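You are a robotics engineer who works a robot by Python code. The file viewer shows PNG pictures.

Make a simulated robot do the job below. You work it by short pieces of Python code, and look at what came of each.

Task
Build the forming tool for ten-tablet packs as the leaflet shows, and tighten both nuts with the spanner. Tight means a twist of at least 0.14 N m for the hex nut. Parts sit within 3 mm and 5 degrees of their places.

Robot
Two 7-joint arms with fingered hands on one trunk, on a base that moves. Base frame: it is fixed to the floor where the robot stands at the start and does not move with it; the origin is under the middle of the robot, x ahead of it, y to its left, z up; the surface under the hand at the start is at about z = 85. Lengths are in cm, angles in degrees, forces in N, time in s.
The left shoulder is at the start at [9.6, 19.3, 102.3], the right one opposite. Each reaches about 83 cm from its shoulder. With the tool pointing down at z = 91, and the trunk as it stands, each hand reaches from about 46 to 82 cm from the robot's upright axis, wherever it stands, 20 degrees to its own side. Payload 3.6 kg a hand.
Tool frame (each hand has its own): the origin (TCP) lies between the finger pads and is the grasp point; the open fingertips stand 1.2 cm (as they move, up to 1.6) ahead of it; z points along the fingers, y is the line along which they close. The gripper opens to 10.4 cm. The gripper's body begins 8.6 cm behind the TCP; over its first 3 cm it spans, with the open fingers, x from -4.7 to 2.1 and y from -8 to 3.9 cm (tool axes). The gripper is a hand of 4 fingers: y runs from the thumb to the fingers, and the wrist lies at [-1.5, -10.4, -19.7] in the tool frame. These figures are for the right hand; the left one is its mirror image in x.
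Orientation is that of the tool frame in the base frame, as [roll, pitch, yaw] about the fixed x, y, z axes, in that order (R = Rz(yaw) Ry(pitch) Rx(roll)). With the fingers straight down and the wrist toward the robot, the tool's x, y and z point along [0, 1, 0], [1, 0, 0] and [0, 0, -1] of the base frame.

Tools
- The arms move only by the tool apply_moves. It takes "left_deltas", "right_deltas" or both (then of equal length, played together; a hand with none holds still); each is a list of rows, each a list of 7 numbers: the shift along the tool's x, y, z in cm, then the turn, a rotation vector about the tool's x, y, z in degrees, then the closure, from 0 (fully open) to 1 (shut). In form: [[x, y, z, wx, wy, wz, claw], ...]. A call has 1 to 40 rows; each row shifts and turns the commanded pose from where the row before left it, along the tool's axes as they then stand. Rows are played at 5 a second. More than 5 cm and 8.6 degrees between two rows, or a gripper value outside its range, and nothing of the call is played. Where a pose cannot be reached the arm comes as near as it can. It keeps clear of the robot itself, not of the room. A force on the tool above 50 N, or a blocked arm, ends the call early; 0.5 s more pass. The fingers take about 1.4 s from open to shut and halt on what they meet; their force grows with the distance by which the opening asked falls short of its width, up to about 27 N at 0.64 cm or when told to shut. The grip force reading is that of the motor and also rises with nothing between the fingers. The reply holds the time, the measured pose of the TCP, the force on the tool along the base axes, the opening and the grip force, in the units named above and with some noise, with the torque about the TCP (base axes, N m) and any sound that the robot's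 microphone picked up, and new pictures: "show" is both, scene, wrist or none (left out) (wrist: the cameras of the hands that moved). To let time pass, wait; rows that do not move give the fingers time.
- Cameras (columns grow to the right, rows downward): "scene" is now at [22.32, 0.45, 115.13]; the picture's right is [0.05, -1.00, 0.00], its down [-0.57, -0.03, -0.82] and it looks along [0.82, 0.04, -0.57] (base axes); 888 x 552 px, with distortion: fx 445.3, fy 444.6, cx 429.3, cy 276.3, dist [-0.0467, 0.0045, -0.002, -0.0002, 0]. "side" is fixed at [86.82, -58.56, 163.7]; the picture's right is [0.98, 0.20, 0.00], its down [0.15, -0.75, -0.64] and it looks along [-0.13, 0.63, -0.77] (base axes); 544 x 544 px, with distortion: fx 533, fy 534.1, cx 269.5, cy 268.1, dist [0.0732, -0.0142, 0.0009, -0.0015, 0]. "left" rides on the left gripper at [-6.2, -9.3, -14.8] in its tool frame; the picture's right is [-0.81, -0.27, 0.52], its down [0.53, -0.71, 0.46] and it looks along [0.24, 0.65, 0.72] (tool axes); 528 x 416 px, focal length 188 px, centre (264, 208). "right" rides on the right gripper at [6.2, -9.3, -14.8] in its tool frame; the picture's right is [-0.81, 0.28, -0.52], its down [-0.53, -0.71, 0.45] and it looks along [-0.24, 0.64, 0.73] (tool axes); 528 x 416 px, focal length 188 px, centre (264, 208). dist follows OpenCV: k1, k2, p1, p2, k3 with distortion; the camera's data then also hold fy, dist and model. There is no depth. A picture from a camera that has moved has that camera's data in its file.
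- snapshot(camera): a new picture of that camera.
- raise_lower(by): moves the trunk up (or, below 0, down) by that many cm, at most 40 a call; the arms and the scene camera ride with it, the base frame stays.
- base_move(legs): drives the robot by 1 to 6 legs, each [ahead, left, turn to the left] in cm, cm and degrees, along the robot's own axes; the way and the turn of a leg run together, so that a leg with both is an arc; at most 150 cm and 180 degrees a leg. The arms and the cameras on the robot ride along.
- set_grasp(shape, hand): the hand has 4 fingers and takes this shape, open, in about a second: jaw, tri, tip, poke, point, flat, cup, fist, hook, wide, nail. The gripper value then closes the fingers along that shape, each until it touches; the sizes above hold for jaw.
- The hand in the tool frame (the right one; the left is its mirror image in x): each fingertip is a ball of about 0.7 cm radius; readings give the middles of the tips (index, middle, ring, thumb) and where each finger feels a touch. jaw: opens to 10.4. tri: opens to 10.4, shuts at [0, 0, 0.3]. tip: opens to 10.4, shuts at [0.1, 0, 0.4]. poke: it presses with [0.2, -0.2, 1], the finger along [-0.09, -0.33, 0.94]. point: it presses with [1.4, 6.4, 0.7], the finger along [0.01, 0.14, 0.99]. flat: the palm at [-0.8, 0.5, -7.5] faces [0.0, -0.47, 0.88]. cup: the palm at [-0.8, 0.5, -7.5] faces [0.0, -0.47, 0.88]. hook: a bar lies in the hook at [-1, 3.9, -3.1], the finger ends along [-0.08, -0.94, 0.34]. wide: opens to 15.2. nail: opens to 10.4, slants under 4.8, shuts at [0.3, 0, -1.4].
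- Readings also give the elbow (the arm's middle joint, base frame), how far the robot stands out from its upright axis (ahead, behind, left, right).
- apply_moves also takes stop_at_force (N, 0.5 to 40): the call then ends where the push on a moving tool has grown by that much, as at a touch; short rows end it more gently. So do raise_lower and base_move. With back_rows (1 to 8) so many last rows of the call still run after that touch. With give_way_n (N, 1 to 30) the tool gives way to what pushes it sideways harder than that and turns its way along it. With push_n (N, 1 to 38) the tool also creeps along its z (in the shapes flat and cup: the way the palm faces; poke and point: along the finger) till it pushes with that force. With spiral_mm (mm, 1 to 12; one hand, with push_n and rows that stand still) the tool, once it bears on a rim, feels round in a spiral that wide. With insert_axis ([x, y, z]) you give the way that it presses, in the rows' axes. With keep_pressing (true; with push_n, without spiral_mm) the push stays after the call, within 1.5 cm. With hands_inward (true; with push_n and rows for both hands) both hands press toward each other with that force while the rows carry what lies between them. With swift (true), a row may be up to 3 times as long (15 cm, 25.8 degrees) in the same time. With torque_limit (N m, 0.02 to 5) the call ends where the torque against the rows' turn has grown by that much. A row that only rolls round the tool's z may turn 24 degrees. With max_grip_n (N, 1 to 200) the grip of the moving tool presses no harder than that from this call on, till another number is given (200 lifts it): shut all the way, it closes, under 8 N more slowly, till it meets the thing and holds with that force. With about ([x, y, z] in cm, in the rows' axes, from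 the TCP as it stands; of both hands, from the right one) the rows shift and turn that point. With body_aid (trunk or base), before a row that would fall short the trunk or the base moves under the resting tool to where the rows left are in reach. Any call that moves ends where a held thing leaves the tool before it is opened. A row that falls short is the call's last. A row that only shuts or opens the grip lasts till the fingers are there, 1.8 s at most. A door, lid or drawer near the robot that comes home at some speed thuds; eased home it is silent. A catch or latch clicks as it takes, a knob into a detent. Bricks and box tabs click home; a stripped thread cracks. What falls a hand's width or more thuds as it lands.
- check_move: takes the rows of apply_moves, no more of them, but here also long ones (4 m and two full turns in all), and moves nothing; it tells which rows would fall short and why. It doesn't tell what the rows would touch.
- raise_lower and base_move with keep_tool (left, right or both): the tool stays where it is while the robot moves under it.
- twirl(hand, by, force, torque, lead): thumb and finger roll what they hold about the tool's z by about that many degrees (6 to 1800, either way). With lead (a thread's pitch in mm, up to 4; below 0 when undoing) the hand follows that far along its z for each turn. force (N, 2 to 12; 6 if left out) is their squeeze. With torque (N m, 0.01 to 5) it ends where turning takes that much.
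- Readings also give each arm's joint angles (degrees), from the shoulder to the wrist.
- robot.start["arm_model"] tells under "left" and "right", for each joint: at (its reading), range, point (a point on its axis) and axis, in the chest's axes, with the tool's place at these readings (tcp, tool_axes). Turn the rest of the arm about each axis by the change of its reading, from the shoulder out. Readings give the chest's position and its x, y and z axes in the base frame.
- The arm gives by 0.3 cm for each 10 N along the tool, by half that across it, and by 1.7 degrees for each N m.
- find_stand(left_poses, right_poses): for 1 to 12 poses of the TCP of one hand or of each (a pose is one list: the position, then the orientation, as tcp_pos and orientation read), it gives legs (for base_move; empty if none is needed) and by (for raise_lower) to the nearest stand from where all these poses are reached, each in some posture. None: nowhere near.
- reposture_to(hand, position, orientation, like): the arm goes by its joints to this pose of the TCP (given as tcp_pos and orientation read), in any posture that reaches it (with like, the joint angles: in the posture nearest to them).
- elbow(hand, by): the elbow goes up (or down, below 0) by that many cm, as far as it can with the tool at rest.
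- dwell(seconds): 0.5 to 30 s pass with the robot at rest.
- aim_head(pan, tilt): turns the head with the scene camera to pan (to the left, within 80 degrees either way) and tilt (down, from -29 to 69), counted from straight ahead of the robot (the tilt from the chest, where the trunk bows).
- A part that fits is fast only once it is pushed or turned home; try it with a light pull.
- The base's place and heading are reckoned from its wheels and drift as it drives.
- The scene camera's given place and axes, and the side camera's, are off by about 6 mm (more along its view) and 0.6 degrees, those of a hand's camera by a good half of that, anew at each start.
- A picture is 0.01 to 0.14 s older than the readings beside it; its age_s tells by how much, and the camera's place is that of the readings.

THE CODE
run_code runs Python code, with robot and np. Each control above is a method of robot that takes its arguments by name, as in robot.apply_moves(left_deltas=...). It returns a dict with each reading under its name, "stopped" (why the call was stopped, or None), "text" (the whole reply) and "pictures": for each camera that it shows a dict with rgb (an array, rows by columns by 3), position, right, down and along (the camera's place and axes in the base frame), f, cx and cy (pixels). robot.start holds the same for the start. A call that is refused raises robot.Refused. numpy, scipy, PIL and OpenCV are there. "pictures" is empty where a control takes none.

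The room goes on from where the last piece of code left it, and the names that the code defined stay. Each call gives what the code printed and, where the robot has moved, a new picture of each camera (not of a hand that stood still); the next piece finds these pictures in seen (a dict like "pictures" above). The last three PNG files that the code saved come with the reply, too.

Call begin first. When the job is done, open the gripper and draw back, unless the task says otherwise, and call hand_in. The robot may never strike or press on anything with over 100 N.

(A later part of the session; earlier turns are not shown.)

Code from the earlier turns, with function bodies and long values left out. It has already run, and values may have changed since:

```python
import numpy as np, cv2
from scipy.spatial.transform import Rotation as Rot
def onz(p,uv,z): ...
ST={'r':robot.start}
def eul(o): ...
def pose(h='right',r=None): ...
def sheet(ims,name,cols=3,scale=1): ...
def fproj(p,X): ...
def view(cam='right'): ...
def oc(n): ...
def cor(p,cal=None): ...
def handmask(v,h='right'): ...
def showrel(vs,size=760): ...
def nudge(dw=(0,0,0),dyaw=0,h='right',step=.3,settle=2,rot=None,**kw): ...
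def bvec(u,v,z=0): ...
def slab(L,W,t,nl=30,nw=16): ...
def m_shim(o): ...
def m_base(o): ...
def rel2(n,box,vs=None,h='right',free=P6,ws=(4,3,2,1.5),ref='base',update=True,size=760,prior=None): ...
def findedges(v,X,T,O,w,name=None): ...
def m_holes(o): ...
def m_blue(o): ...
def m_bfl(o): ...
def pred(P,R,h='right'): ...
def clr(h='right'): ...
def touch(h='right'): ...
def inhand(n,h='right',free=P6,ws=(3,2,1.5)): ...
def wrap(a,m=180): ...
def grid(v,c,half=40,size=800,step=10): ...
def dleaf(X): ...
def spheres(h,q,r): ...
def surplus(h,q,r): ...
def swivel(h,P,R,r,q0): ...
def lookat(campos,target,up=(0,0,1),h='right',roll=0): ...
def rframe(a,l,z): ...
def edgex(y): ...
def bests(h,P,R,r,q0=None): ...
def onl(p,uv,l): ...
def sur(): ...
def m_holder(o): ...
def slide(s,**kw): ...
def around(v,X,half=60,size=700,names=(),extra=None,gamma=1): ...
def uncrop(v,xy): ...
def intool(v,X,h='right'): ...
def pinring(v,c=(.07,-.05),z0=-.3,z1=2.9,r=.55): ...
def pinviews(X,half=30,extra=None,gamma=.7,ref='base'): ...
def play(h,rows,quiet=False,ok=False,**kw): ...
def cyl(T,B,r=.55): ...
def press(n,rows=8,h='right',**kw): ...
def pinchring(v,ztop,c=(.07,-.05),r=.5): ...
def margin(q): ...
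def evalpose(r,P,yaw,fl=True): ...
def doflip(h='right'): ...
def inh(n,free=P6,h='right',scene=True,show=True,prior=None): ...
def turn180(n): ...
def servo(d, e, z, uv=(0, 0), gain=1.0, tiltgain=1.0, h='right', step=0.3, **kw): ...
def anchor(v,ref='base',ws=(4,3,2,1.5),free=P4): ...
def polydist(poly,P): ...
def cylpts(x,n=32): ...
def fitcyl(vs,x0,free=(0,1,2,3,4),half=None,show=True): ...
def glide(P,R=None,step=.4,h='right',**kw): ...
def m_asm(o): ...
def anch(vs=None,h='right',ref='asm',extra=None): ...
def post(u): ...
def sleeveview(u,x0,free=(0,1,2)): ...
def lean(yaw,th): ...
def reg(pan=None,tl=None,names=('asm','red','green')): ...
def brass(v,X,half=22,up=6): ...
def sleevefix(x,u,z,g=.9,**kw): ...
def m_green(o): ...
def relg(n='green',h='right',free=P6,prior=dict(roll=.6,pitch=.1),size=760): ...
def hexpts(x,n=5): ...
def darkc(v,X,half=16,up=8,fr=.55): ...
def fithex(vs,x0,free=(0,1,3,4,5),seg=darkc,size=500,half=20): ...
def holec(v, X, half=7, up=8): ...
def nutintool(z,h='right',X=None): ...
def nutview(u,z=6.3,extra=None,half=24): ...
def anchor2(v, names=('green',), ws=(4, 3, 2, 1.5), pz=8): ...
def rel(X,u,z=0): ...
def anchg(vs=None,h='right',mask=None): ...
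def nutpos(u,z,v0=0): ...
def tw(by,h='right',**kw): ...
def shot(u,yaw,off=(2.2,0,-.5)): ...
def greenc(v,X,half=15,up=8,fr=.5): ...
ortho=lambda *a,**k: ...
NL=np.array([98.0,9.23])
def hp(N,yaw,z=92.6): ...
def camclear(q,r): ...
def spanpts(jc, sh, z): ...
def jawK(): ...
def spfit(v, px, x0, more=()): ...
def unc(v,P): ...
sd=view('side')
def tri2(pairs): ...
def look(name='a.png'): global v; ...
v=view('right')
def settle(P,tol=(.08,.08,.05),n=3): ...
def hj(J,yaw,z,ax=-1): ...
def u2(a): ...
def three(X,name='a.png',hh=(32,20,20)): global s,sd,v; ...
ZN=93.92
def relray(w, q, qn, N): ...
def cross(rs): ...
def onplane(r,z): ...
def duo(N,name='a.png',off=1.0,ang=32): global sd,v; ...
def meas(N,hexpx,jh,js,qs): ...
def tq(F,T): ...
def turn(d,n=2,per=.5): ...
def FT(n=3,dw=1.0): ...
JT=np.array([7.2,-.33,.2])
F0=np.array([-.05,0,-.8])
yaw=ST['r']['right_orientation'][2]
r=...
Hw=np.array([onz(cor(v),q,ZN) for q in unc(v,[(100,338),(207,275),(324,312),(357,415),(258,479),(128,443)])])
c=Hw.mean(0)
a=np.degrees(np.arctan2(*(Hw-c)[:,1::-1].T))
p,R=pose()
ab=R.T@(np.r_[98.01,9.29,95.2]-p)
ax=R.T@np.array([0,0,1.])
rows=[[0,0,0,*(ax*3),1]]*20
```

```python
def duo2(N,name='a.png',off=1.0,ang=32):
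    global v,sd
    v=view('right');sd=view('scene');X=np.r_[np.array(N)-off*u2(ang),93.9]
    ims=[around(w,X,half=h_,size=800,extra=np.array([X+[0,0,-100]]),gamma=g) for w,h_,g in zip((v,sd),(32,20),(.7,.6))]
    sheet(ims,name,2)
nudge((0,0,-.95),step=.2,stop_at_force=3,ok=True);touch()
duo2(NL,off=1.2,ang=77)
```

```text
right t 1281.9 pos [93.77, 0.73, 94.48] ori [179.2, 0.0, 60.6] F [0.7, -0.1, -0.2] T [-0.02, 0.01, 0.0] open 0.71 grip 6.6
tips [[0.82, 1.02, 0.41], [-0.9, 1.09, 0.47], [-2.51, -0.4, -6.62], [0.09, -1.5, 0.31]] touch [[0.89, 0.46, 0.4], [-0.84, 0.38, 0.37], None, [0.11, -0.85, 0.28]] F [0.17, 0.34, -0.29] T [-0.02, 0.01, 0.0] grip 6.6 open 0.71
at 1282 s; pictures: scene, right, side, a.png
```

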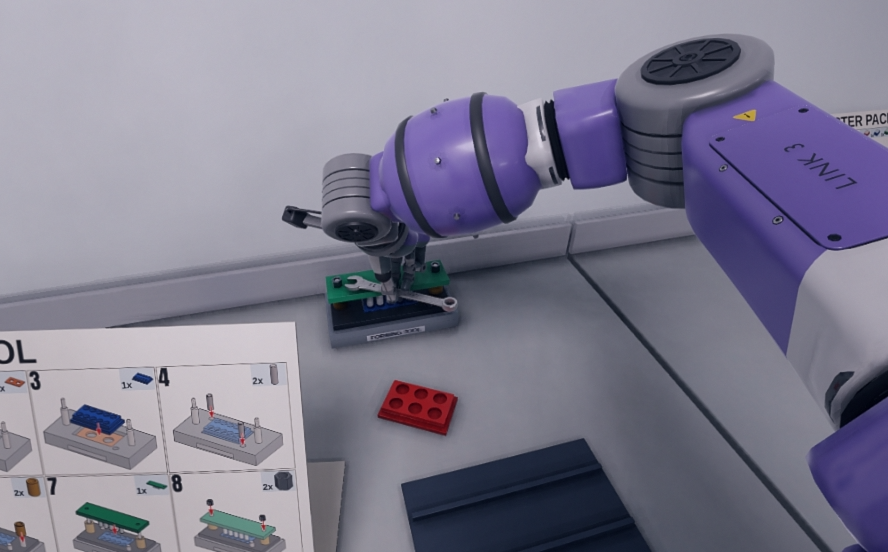

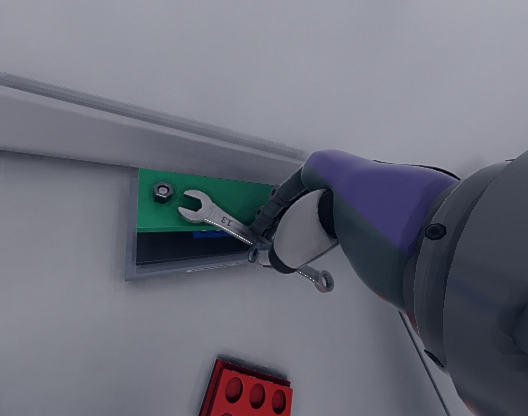

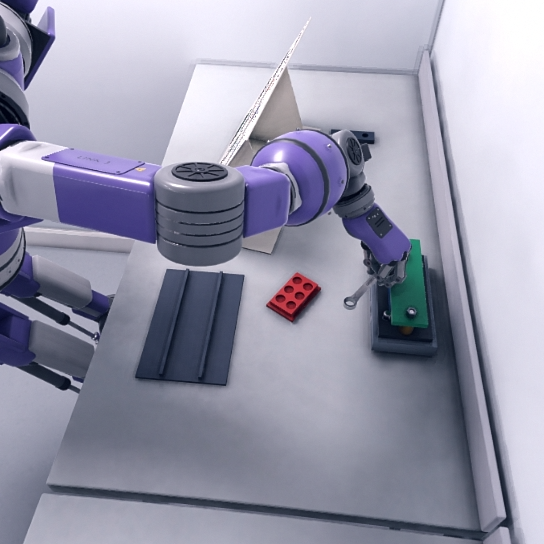

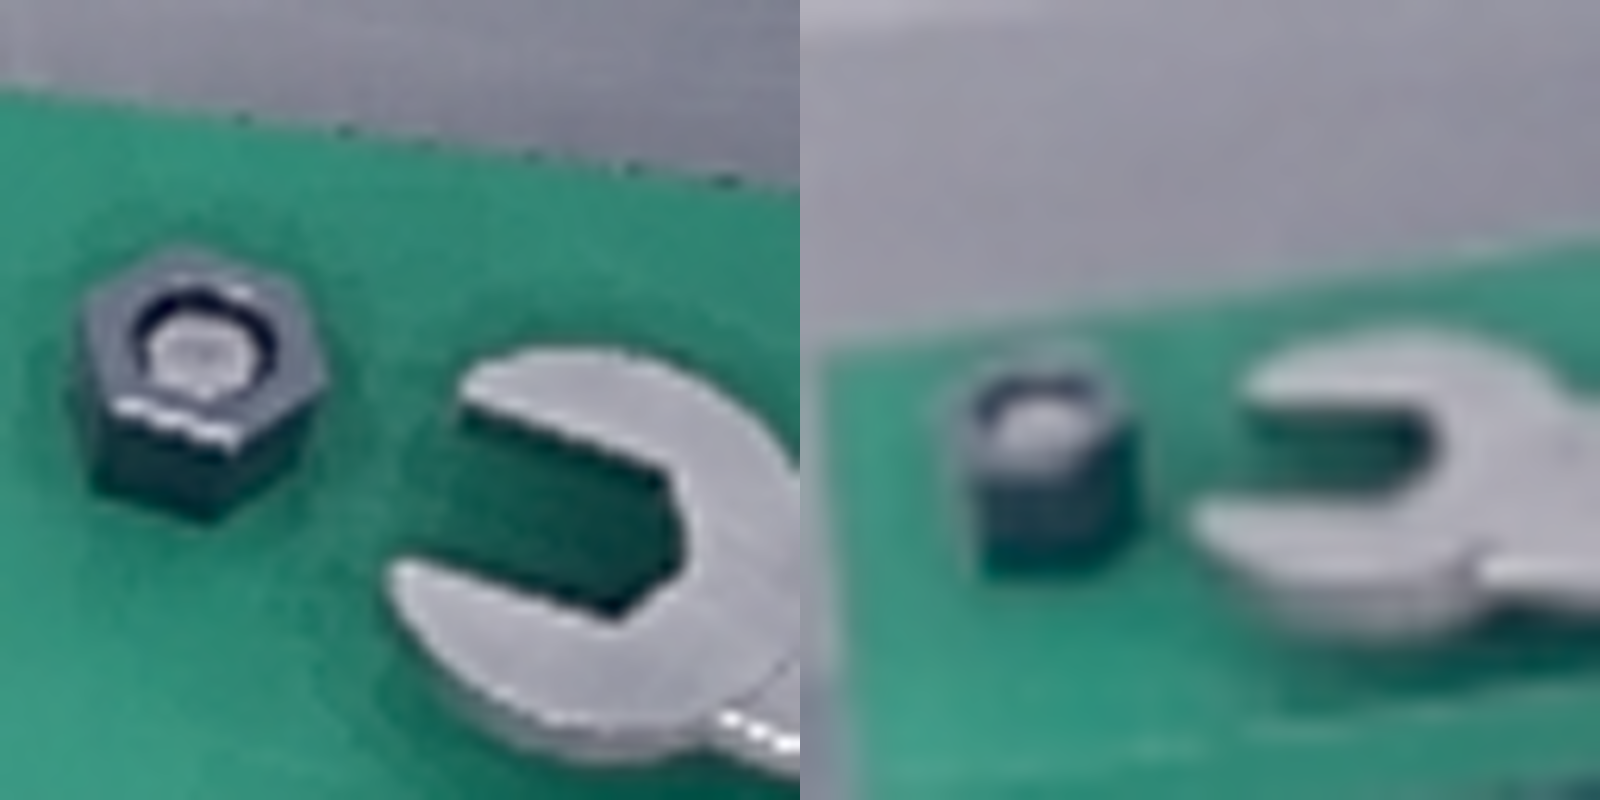

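```python
JW,jd,nd=meas(NL,[(78,304),(186,243),(298,282),(331,384),(234,451),(110,412)],[(388,562),(618,620),(688,555),(668,468),(460,398)],[(397,508),(598,500),(645,445),(622,402),(445,398)],(238,408))
import itertools
for zz in (-.2,0,.1,.2):
    N3=np.r_[NL,ZN];c=np.array([onz(cor(v),q,ZN) for q in unc(v,[(78,304),(186,243),(298,282),(331,384),(234,451),(110,412)])]).mean(0);qn=fproj(cor(v),c[None])[0]
    W=np.array([onplane(relray(v,a,qn,N3),ZN+zz) for a in unc(v,[(388,562),(618,620),(668,468),(460,398)])])-N3
    print(zz,(W[:,:2]@np.array([u2(nd),u2(nd+90)]).T).mean(0))
E=np.array([onz(cor(v),q,92.82) for q in [(140,232),(215,229)]]);print('plate front edge',E, 'dist from nut line',(E[:,:2]-c[:2])@u2(185.4))
```

```text
nut seen at [98.05  9.27 93.92] corner dir 17.5
z rel [-0.01  0.07  0.21  0.12 -0.  ]
jaw dir 80.2 76.7 nut dir 77.5
jaw corners along/left of nut axis
 [[-1.43  1.22]
 [-2.88  1.15]
 [-3.22  0.5 ]
 [-2.94 -0.14]
 [-1.52 -0.16]]
-0.2 [-2.21  0.34]
0 [-2.2   0.47]
0.1 [-2.19  0.53]
0.2 [-2.19  0.59]
plate front edge [[94.71 10.43 92.82]
 [95.29  4.72 92.82]] dist from nut line [3.22 3.18]
at 1282 s; pictures: none, as the robot has not moved
```

```python
p,R=pose()
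R1=R@Rot.from_rotvec(np.radians([0,-2.2,0])).as_matrix()
P=p+np.r_[.5*u2(-12.5)+.45*u2(77.5),0.0]
glide(P,R1,step=.12,stop_at_force=3,ok=True);touch()
duo2(NL,off=1.0,ang=77)
```

```text
right t 1283.7 pos [94.59, 1.07, 94.27] ori [179.0, 1.6, 60.7] F [0.4, -0.7, -0.5] T [-0.03, -0.01, -0.04] open 0.72 grip 6.4
tips [[0.82, 1.02, 0.41], [-0.77, 1.0, 0.47], [-2.51, -0.4, -6.62], [0.03, -1.55, 0.3]] touch [[0.87, 0.54, 0.35], [-0.88, 0.53, 0.47], None, [-0.04, -0.89, 0.31]] F [-0.13, -0.5, -0.85] T [-0.03, -0.01, -0.04] grip 6.4 open 0.72
at 1284 s; pictures: scene, right, side, a.png
```

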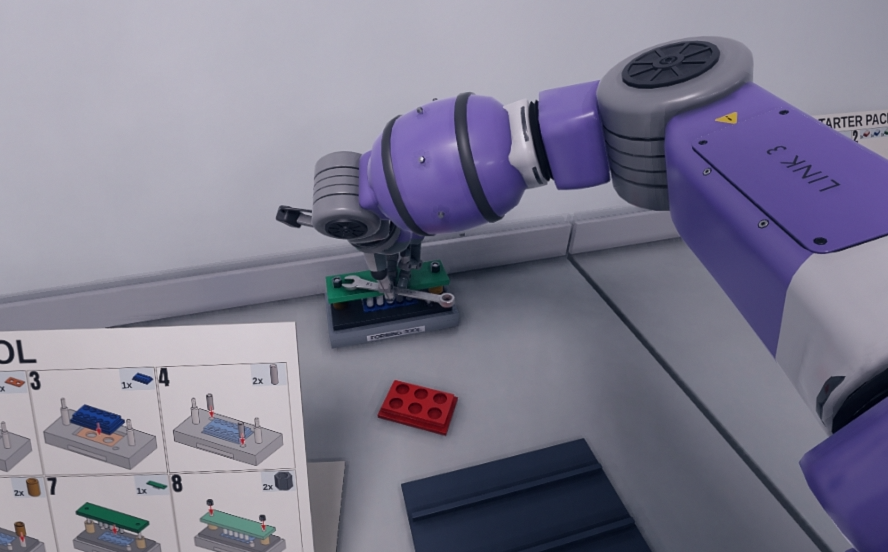

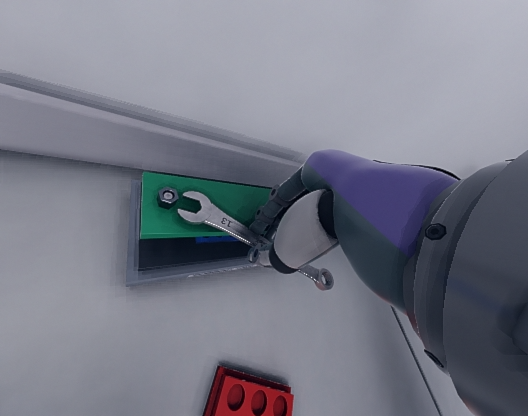

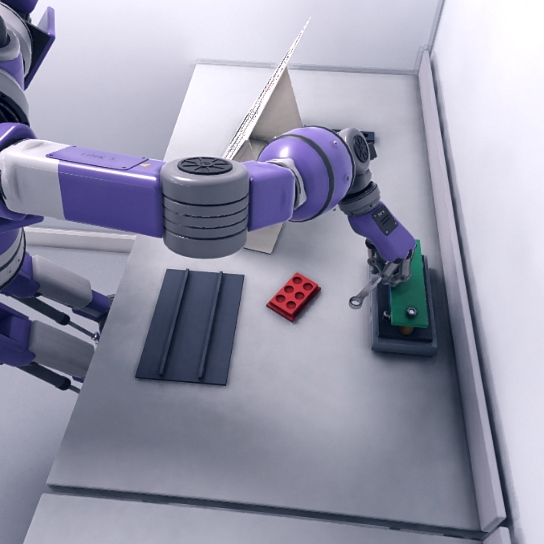

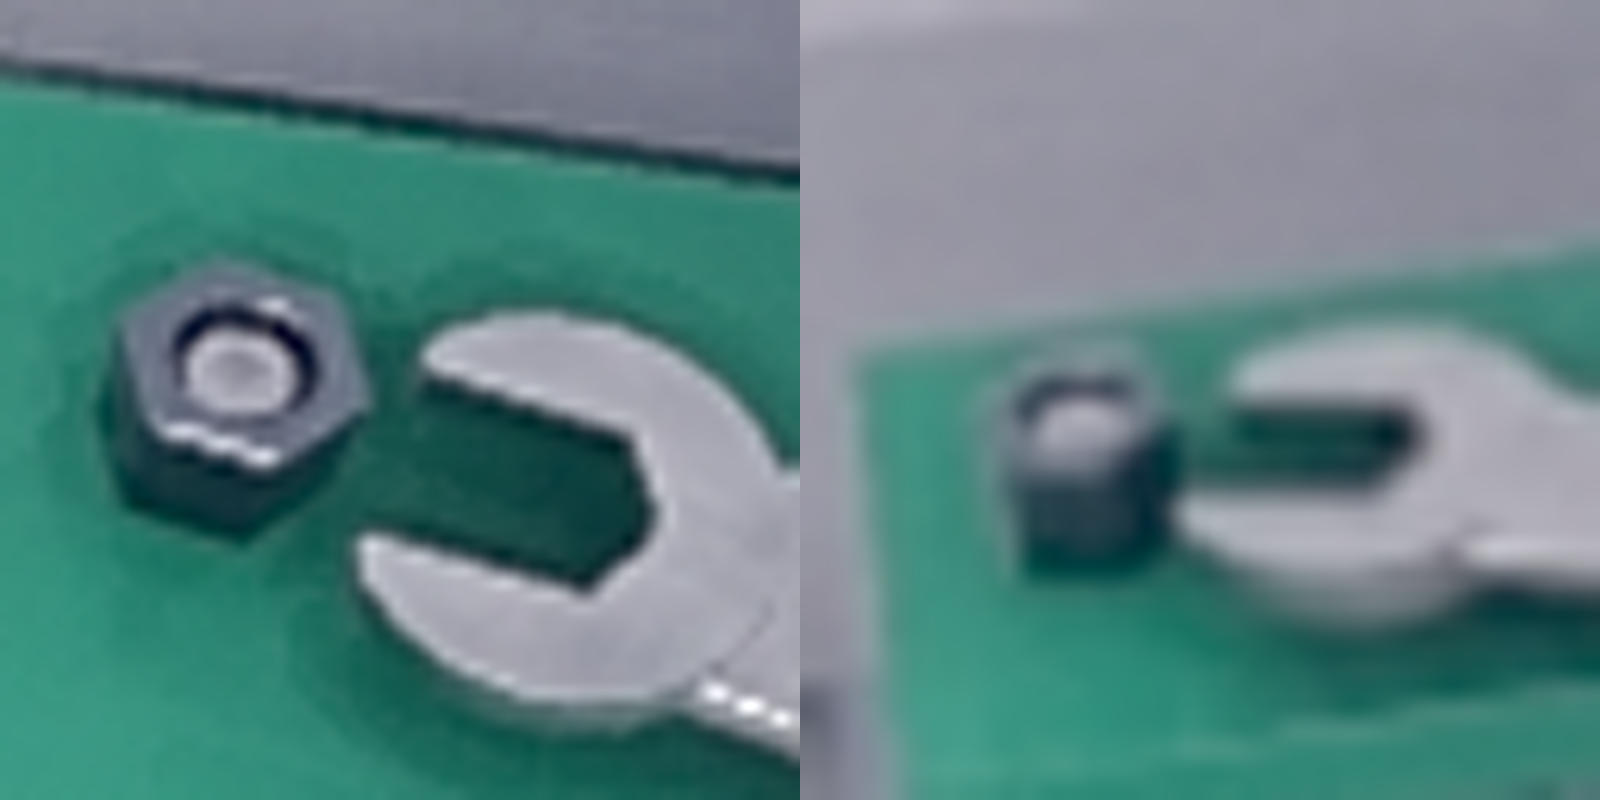

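```python
JW,jd,nd=meas(NL,[(116,321),(223,258),(336,296),(372,402),(274,469),(148,429)],[(357,537),(590,596),(659,530),(634,440),(424,370)],[(380,500),(582,492),(628,438),(603,397),(430,393)],(282,408))
print('lat',(JW[[0,1,3,4],:2]@u2(nd+90)).mean())
```

```text
nut seen at [97.95  9.26 93.92] corner dir 17.7
z rel [-0.12 -0.07  0.06 -0.05 -0.17]
jaw dir 80.9 77.9 nut dir 77.7
jaw corners along/left of nut axis
 [[-0.94  0.94]
 [-2.4   0.86]
 [-2.73  0.22]
 [-2.42 -0.41]
 [-1.   -0.41]]
lat 0.24670426783274324
at 1284 s; pictures: none, as the robot has not moved
```

```python
p,R=pose();J=p+R@JT
R1=eul([0,0,-.9])@R@Rot.from_rotvec(np.radians([0,-1,0])).as_matrix()
P=J+np.r_[.15*u2(-12.5),0]-R1@JT;P[2]=p[2]+.1
glide(P,R1,step=.1,stop_at_force=3,ok=True)
r=nudge(np.r_[1.1*u2(77.7),0],step=.1,stop_at_force=2.5,ok=True);touch()
duo2(NL,off=.5,ang=77)
```

```text
right t 1284.7 pos [94.52, 1.19, 94.42] ori [179.2, 2.7, 59.6] F [0.6, -1.0, 0.0] T [-0.02, 0.02, 0.0] open 0.66 grip 6.2
right t 1287.5 pos [94.58, 2.1, 94.47] ori [179.2, 2.7, 59.7] F [-0.2, -0.4, -1.7] T [-0.03, -0.03, 0.0] open 0.66 grip 6.1
tips [[0.82, 1.02, 0.41], [-0.77, 1.0, 0.47], [-2.51, -0.4, -6.62], [0.0, -1.41, 0.43]] touch [[0.99, 0.51, 0.43], [-0.84, 0.54, 0.43], None, [0.0, -0.87, 0.42]] F [-0.23, 0.03, -0.52] T [-0.03, -0.03, 0.0] grip 6.1 open 0.66
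at 1288 s; pictures: scene, right, side, a.png
```

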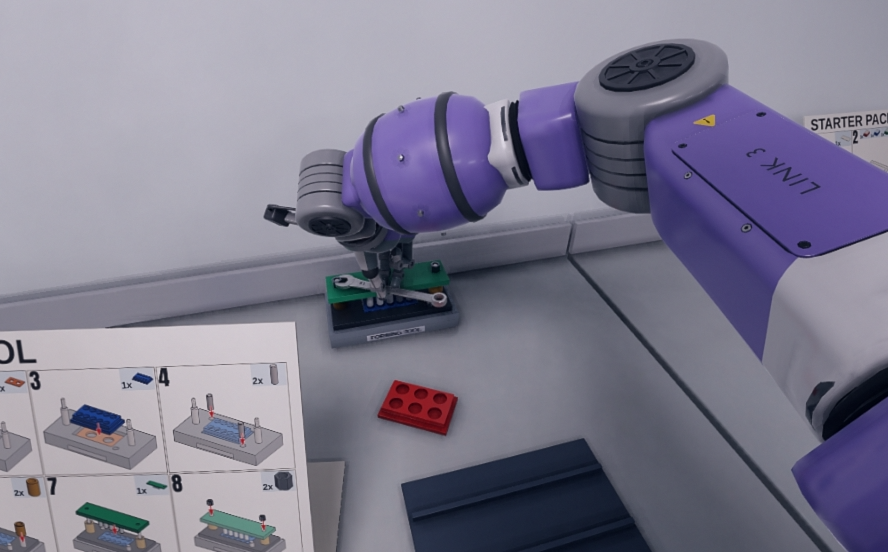

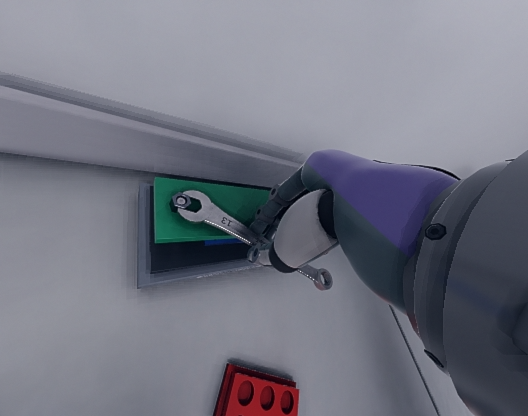

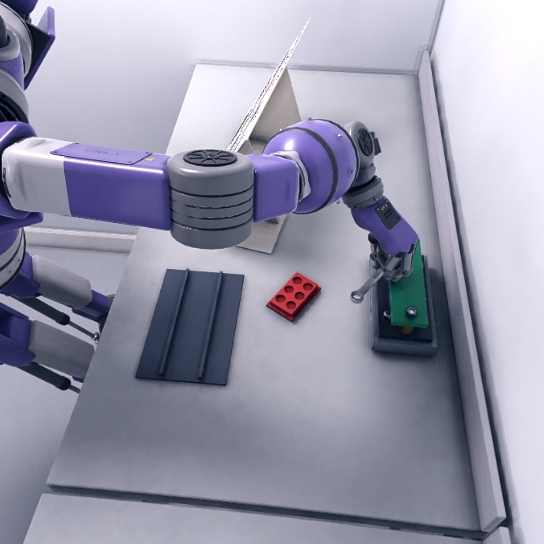

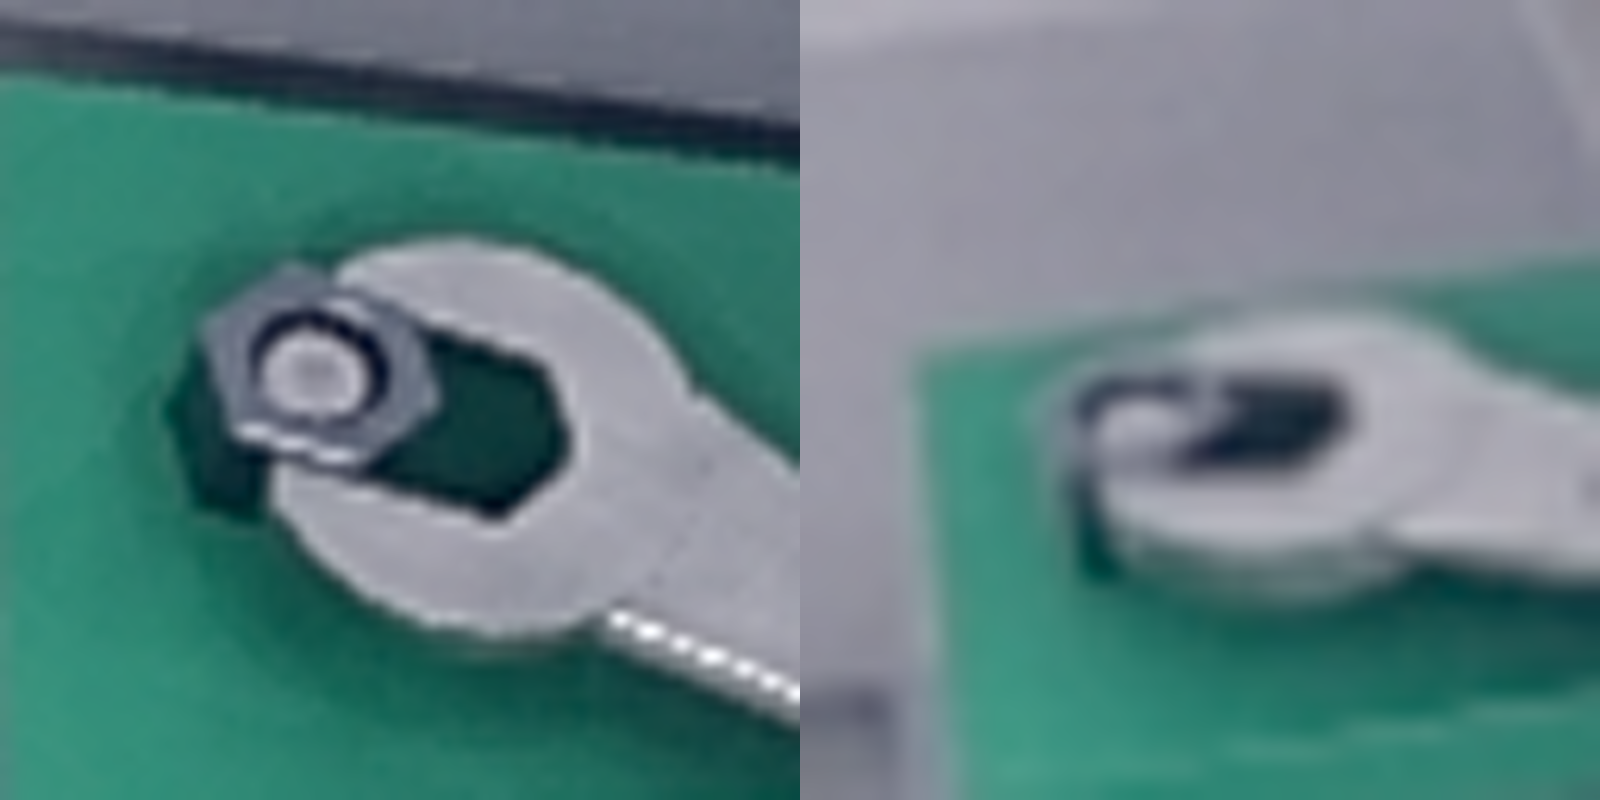

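```python
p,R=pose()
R1=R@Rot.from_rotvec(np.radians([0,-1.3,0])).as_matrix()
glide(p+[0,0,-.06],R1,step=.1,stop_at_force=3,ok=True)
r=nudge(np.r_[.85*u2(77.7),0],step=.08,stop_at_force=2.8,ok=True);touch()
duo2(NL,off=.2,ang=77)
p,R=pose();AB=R.T@(np.r_[97.97,9.27,94.0]-p);print(AB)
```

```text
right t 1288.3 pos [94.56, 2.05, 94.43] ori [179.1, 4.1, 59.6] F [-0.2, 0.1, -0.7] T [-0.02, -0.02, -0.02] open 0.66 grip 6.2
right t 1291.1 pos [94.88, 2.89, 94.39] ori [179.1, 4.1, 59.8] F [-0.4, -0.6, -0.5] T [0.04, 0.0, 0.03] open 0.56 grip 6.7
tips [[0.82, 1.02, 0.41], [-0.77, 1.0, 0.47], [-2.51, -0.4, -6.62], [0.0, -1.41, 0.43]] touch [[0.81, 0.53, 0.41], [-0.83, 0.51, 0.38], None, [0.02, -0.83, 0.43]] F [-0.64, 0.24, -1.16] T [0.04, 0.0, 0.03] grip 6.7 open 0.56
[ 7.08 -0.54 -0.12]
at 1291 s; pictures: scene, right, side, a.png
```

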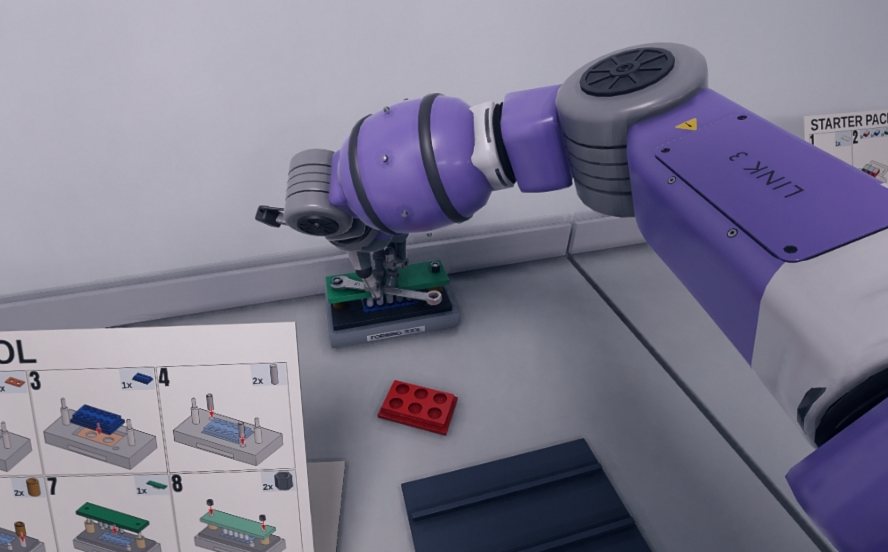

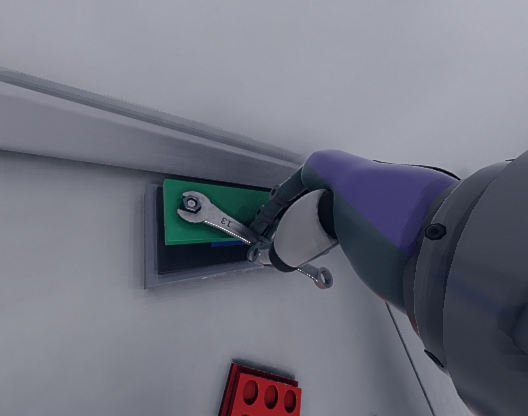

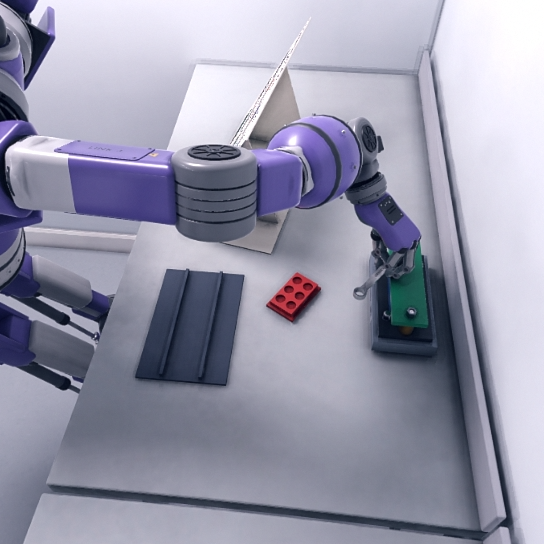

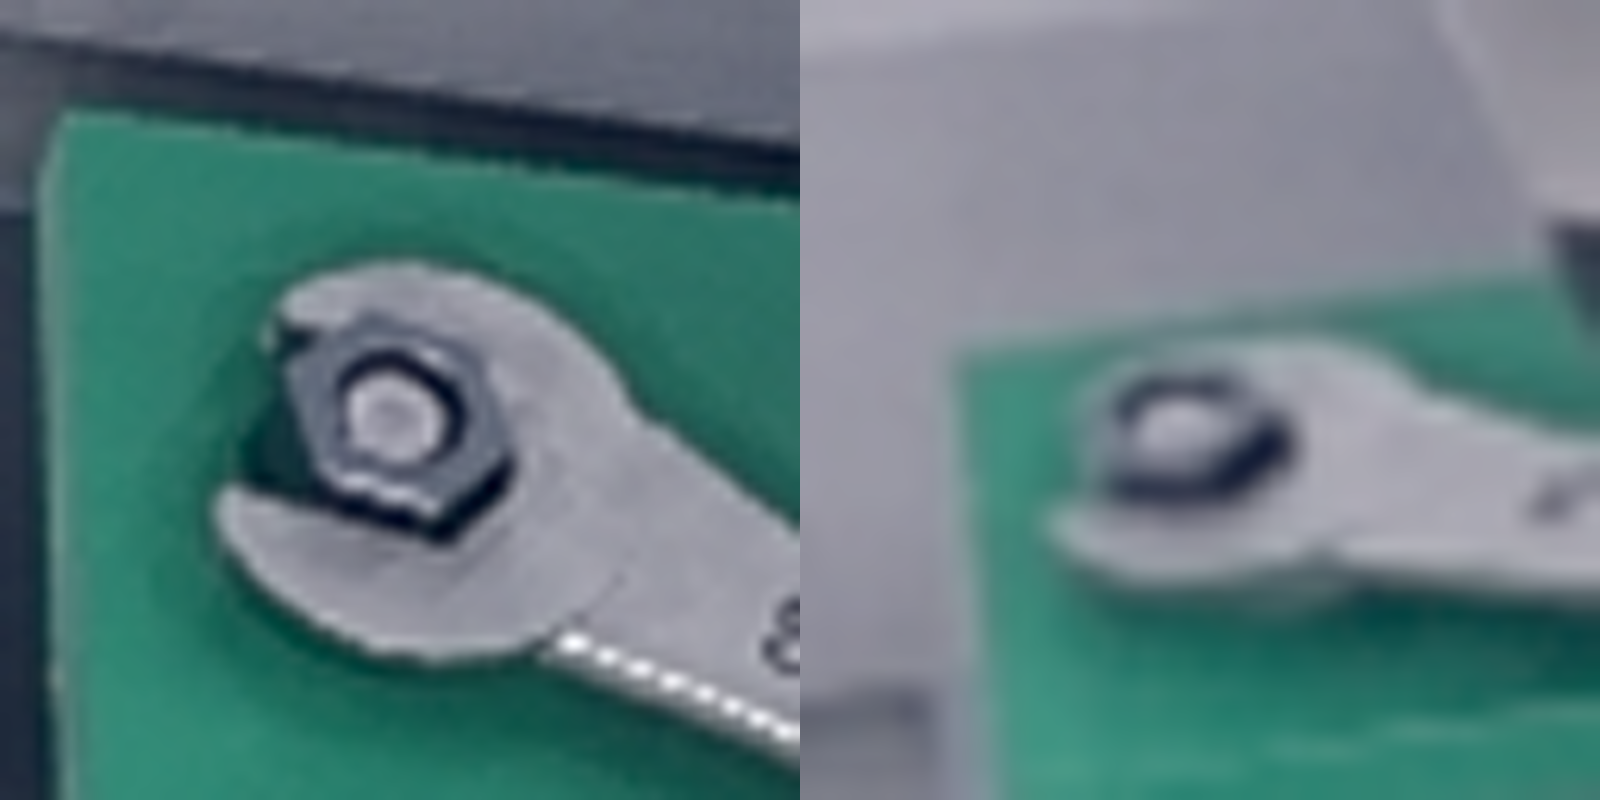

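```python
nudge(np.r_[.08*u2(77.7),0],step=.08,stop_at_force=2.8,ok=True)
p,R=pose();AB=R.T@(np.r_[97.97,9.27,94.0]-p)
def turn(d,n=2,per=.5):
    k=max(1,int(np.ceil(abs(d)/per)));ax=pose()[1].T@np.array([0,0,-1.])
    r=play('right',[[0,0,0,*(ax*d/k),1]]*k,about=list(AB),ok=True,quiet=True)
    F,T=FT(n);r=ST['r'];p,R=pose();t=tq(F,T)
    print('yaw',r['right_orientation'][2],'pos',p,'F tool',(R.T@(F-F0*[1,1,0])).round(2),'Tz',T[2].round(3),'torque %.3f'%t,'touch',r.get('right_touch'))
    return t
for d in (1.5,1.5,1.5,1.5,2,2):
    if turn(d,n=4)>.24: break
duo2(NL,off=.2,ang=70)
```

```text
right t 1291.9 pos [94.88, 2.94, 94.53] ori [179.1, 3.9, 59.7] F [-0.6, 0.1, -0.5] T [0.0, 0.02, 0.0] open 0.56 grip 6.3
yaw 58.4 pos [94.84  2.98 94.48] F tool [-0.   -0.33  0.74] Tz 0.038 torque 0.015 touch [[0.99, 0.56, 0.4], [-0.96, 0.47, 0.43], None, [0.09, -0.79, 0.3]]
yaw 56.6 pos [94.61  3.11 94.5 ] F tool [0.06 0.47 1.  ] Tz 0.022 torque 0.057 touch [[0.94, 0.52, 0.46], [-0.85, 0.47, 0.47], None, [-0.02, -0.81, 0.37]]
yaw 55.4 pos [94.48  3.22 94.43] F tool [-0.41  1.12  0.81] Tz 0.04 torque 0.117 touch [[0.9, 0.43, 0.36], [-0.85, 0.62, 0.49], None, [0.04, -0.84, 0.25]]
yaw 53.5 pos [94.3   3.39 94.43] F tool [-0.82  2.52  0.58] Tz 0.045 torque 0.218 touch [[0.84, 0.53, 0.41], [-0.85, 0.59, 0.53], None, [-0.07, -0.79, 0.33]]
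yaw 51.7 pos [94.19  3.43 94.49] F tool [-1.36  2.62  0.95] Tz 0.03 torque 0.208 touch [[0.83, 0.49, 0.47], [-0.8, 0.6, 0.43], None, [-0.01, -0.82, 0.27]]
yaw 49.8 pos [93.97  3.5  94.35] F tool [-0.18  1.61  0.78] Tz 0.035 torque 0.148 touch [[0.91, 0.52, 0.41], [-0.83, 0.6, 0.33], None, [0.02, -0.76, 0.3]]
at 1310 s; pictures: scene, right, side, a.png
```

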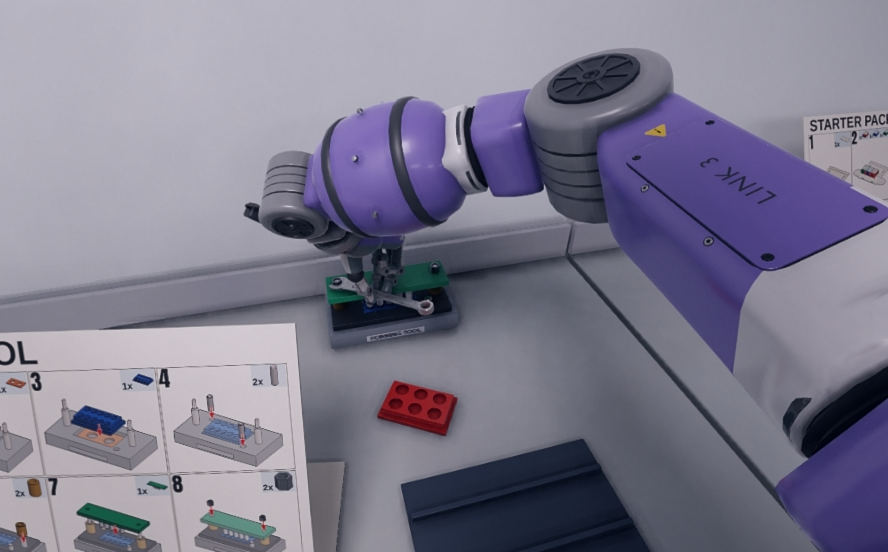

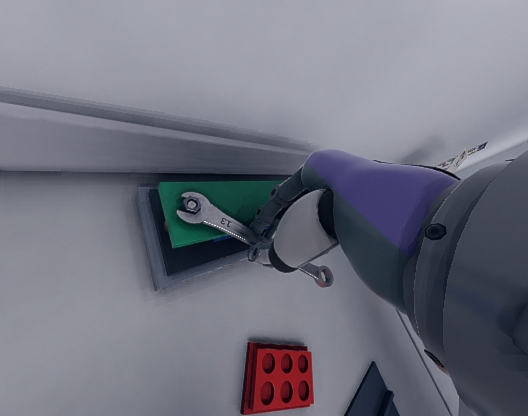

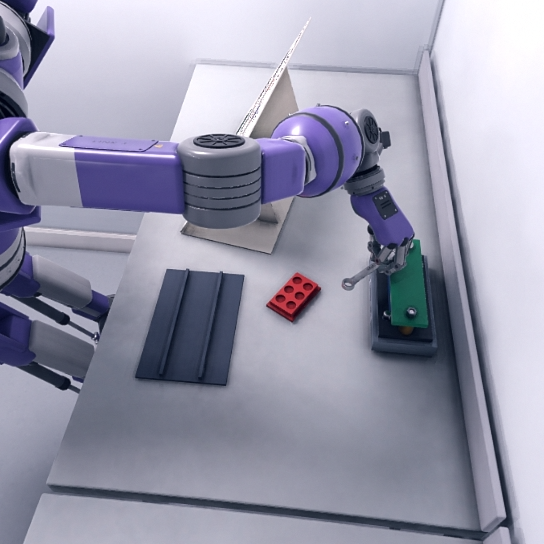

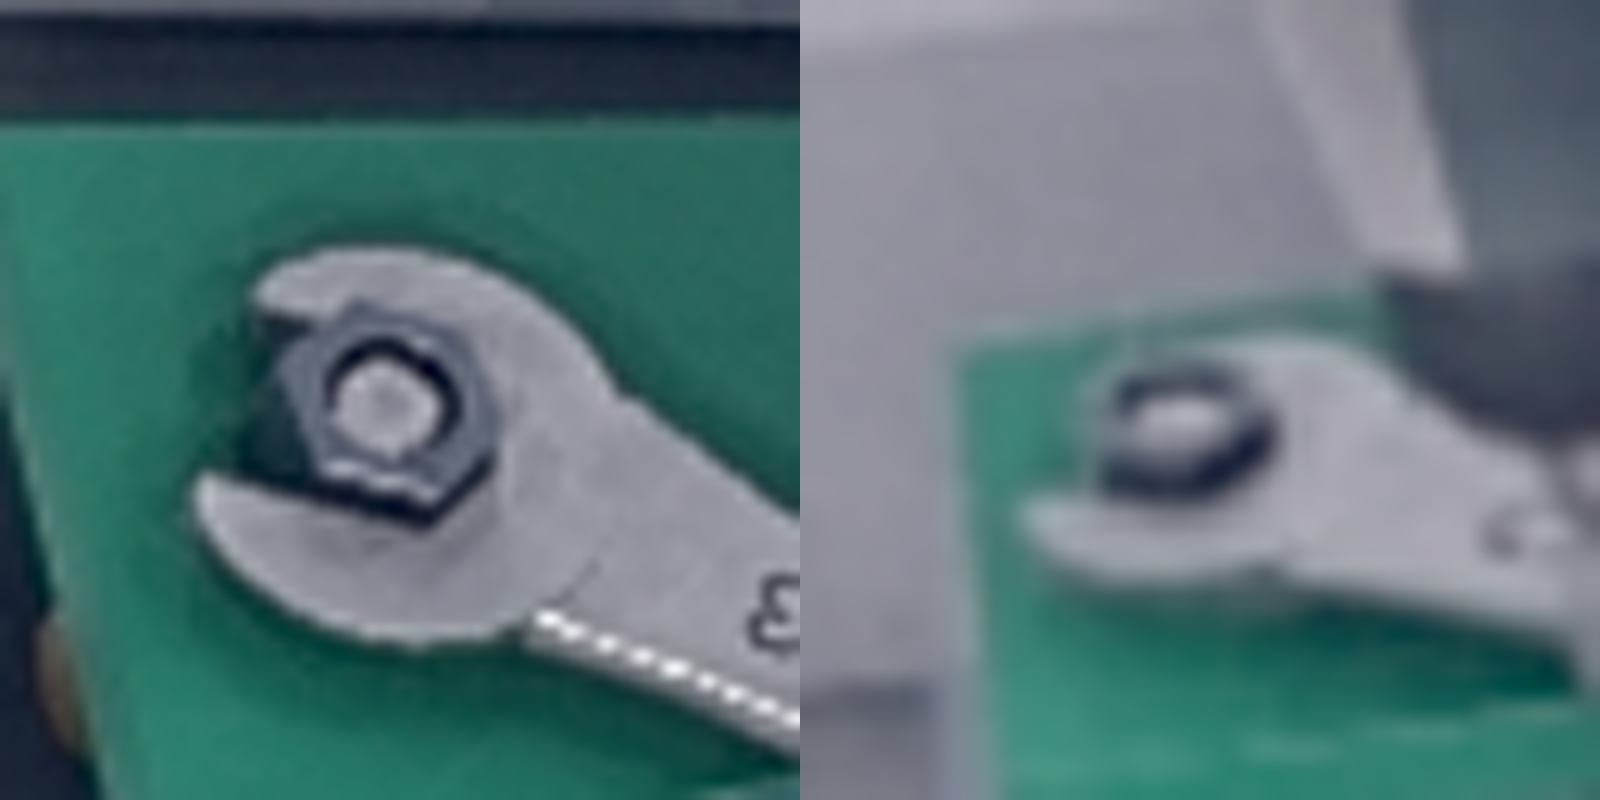

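```python
for d in (2,2,2):
    if turn(d,n=4)>.245: break
duo2(NL,off=.2,ang=65)
```

```text
yaw 47.7 pos [93.87  3.59 94.39] F tool [-0.58  3.    0.78] Tz 0.05 torque 0.258 touch [[0.86, 0.43, 0.46], [-0.8, 0.57, 0.46], None, [0.07, -0.77, 0.3]]
at 1313 s; pictures: scene, side, a.png
```

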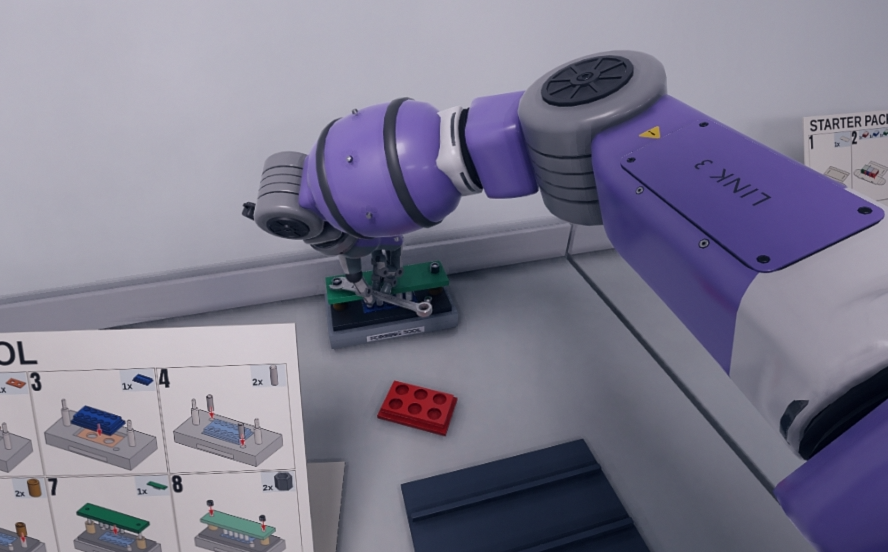

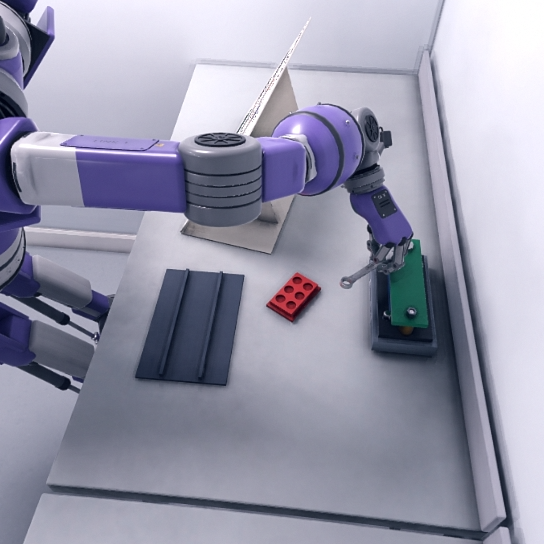

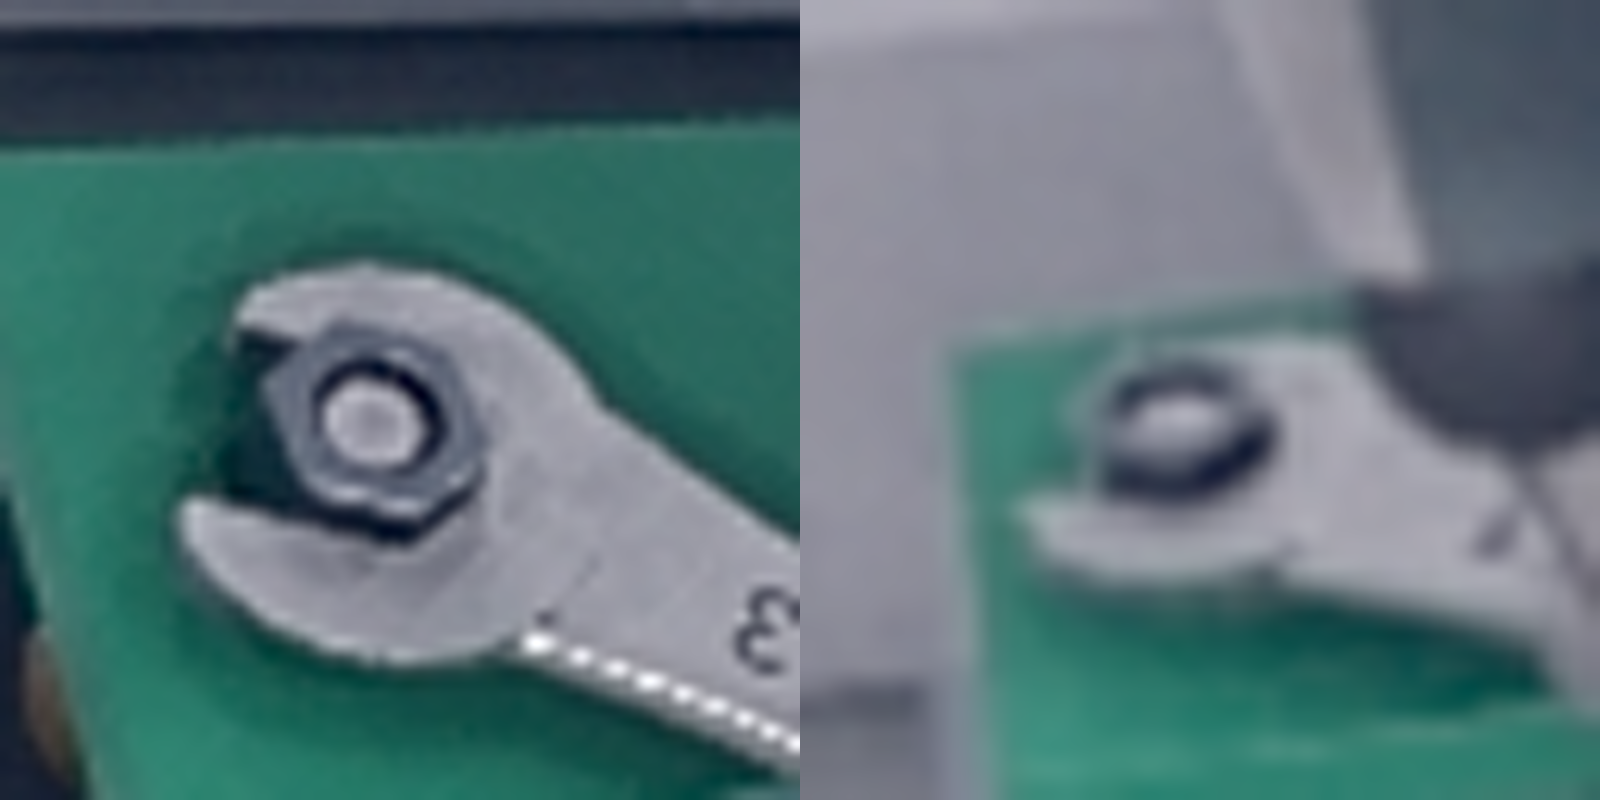

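```python
for i in range(6):
    t=turn(-1.0,n=2)
    if t<.06: break
yaw=ST['r']['right_orientation'][2]
r=nudge(np.r_[-1.0*u2(yaw+18),0.03],step=.12,stop_at_force=3,ok=True);touch()
if not r['stopped']:
    r=nudge(np.r_[-1.4*u2(yaw+18),0.1],step=.2,stop_at_force=3,ok=True)
    if not r['stopped']: nudge((0,0,1.2),step=.4)
duo2(NL,off=1,ang=68)
```

```text
yaw 48.7 pos [93.91  3.57 94.37] F tool [-0.44  1.66  0.74] Tz 0.04 torque 0.155 touch [[0.91, 0.48, 0.44], [-0.81, 0.63, 0.35], None, [-0.05, -0.78, 0.37]]
yaw 49.6 pos [93.84  3.38 94.52] F tool [-1.    0.55  0.74] Tz 0.02 torque 0.054 touch [[0.92, 0.58, 0.53], [-0.8, 0.57, 0.38], None, [0.14, -0.77, 0.45]]
STOPPED: stopped in row 4 (right hand): the force on the tool changed by as much as was asked; the commanded pose now lies on the row's line, as far along as the tool got
right t 1317.9 pos [93.79, 3.54, 94.47] ori [179.1, 4.3, 49.6] F [1.7, 1.1, -1.6] T [-0.02, -0.03, 0.08] open 0.51 grip 6.4
tips [[0.94, 0.99, 0.51], [-0.84, 1.11, 0.44], [-2.51, -0.4, -6.62], [0.06, -1.41, 0.46]] touch [[0.88, 0.51, 0.49], [-0.95, 0.6, 0.45], None, [0.12, -0.72, 0.35]] F None T [-0.02, -0.03, 0.08] grip 6.4 open 0.51
at 1318 s; pictures: scene, side, a.png
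```

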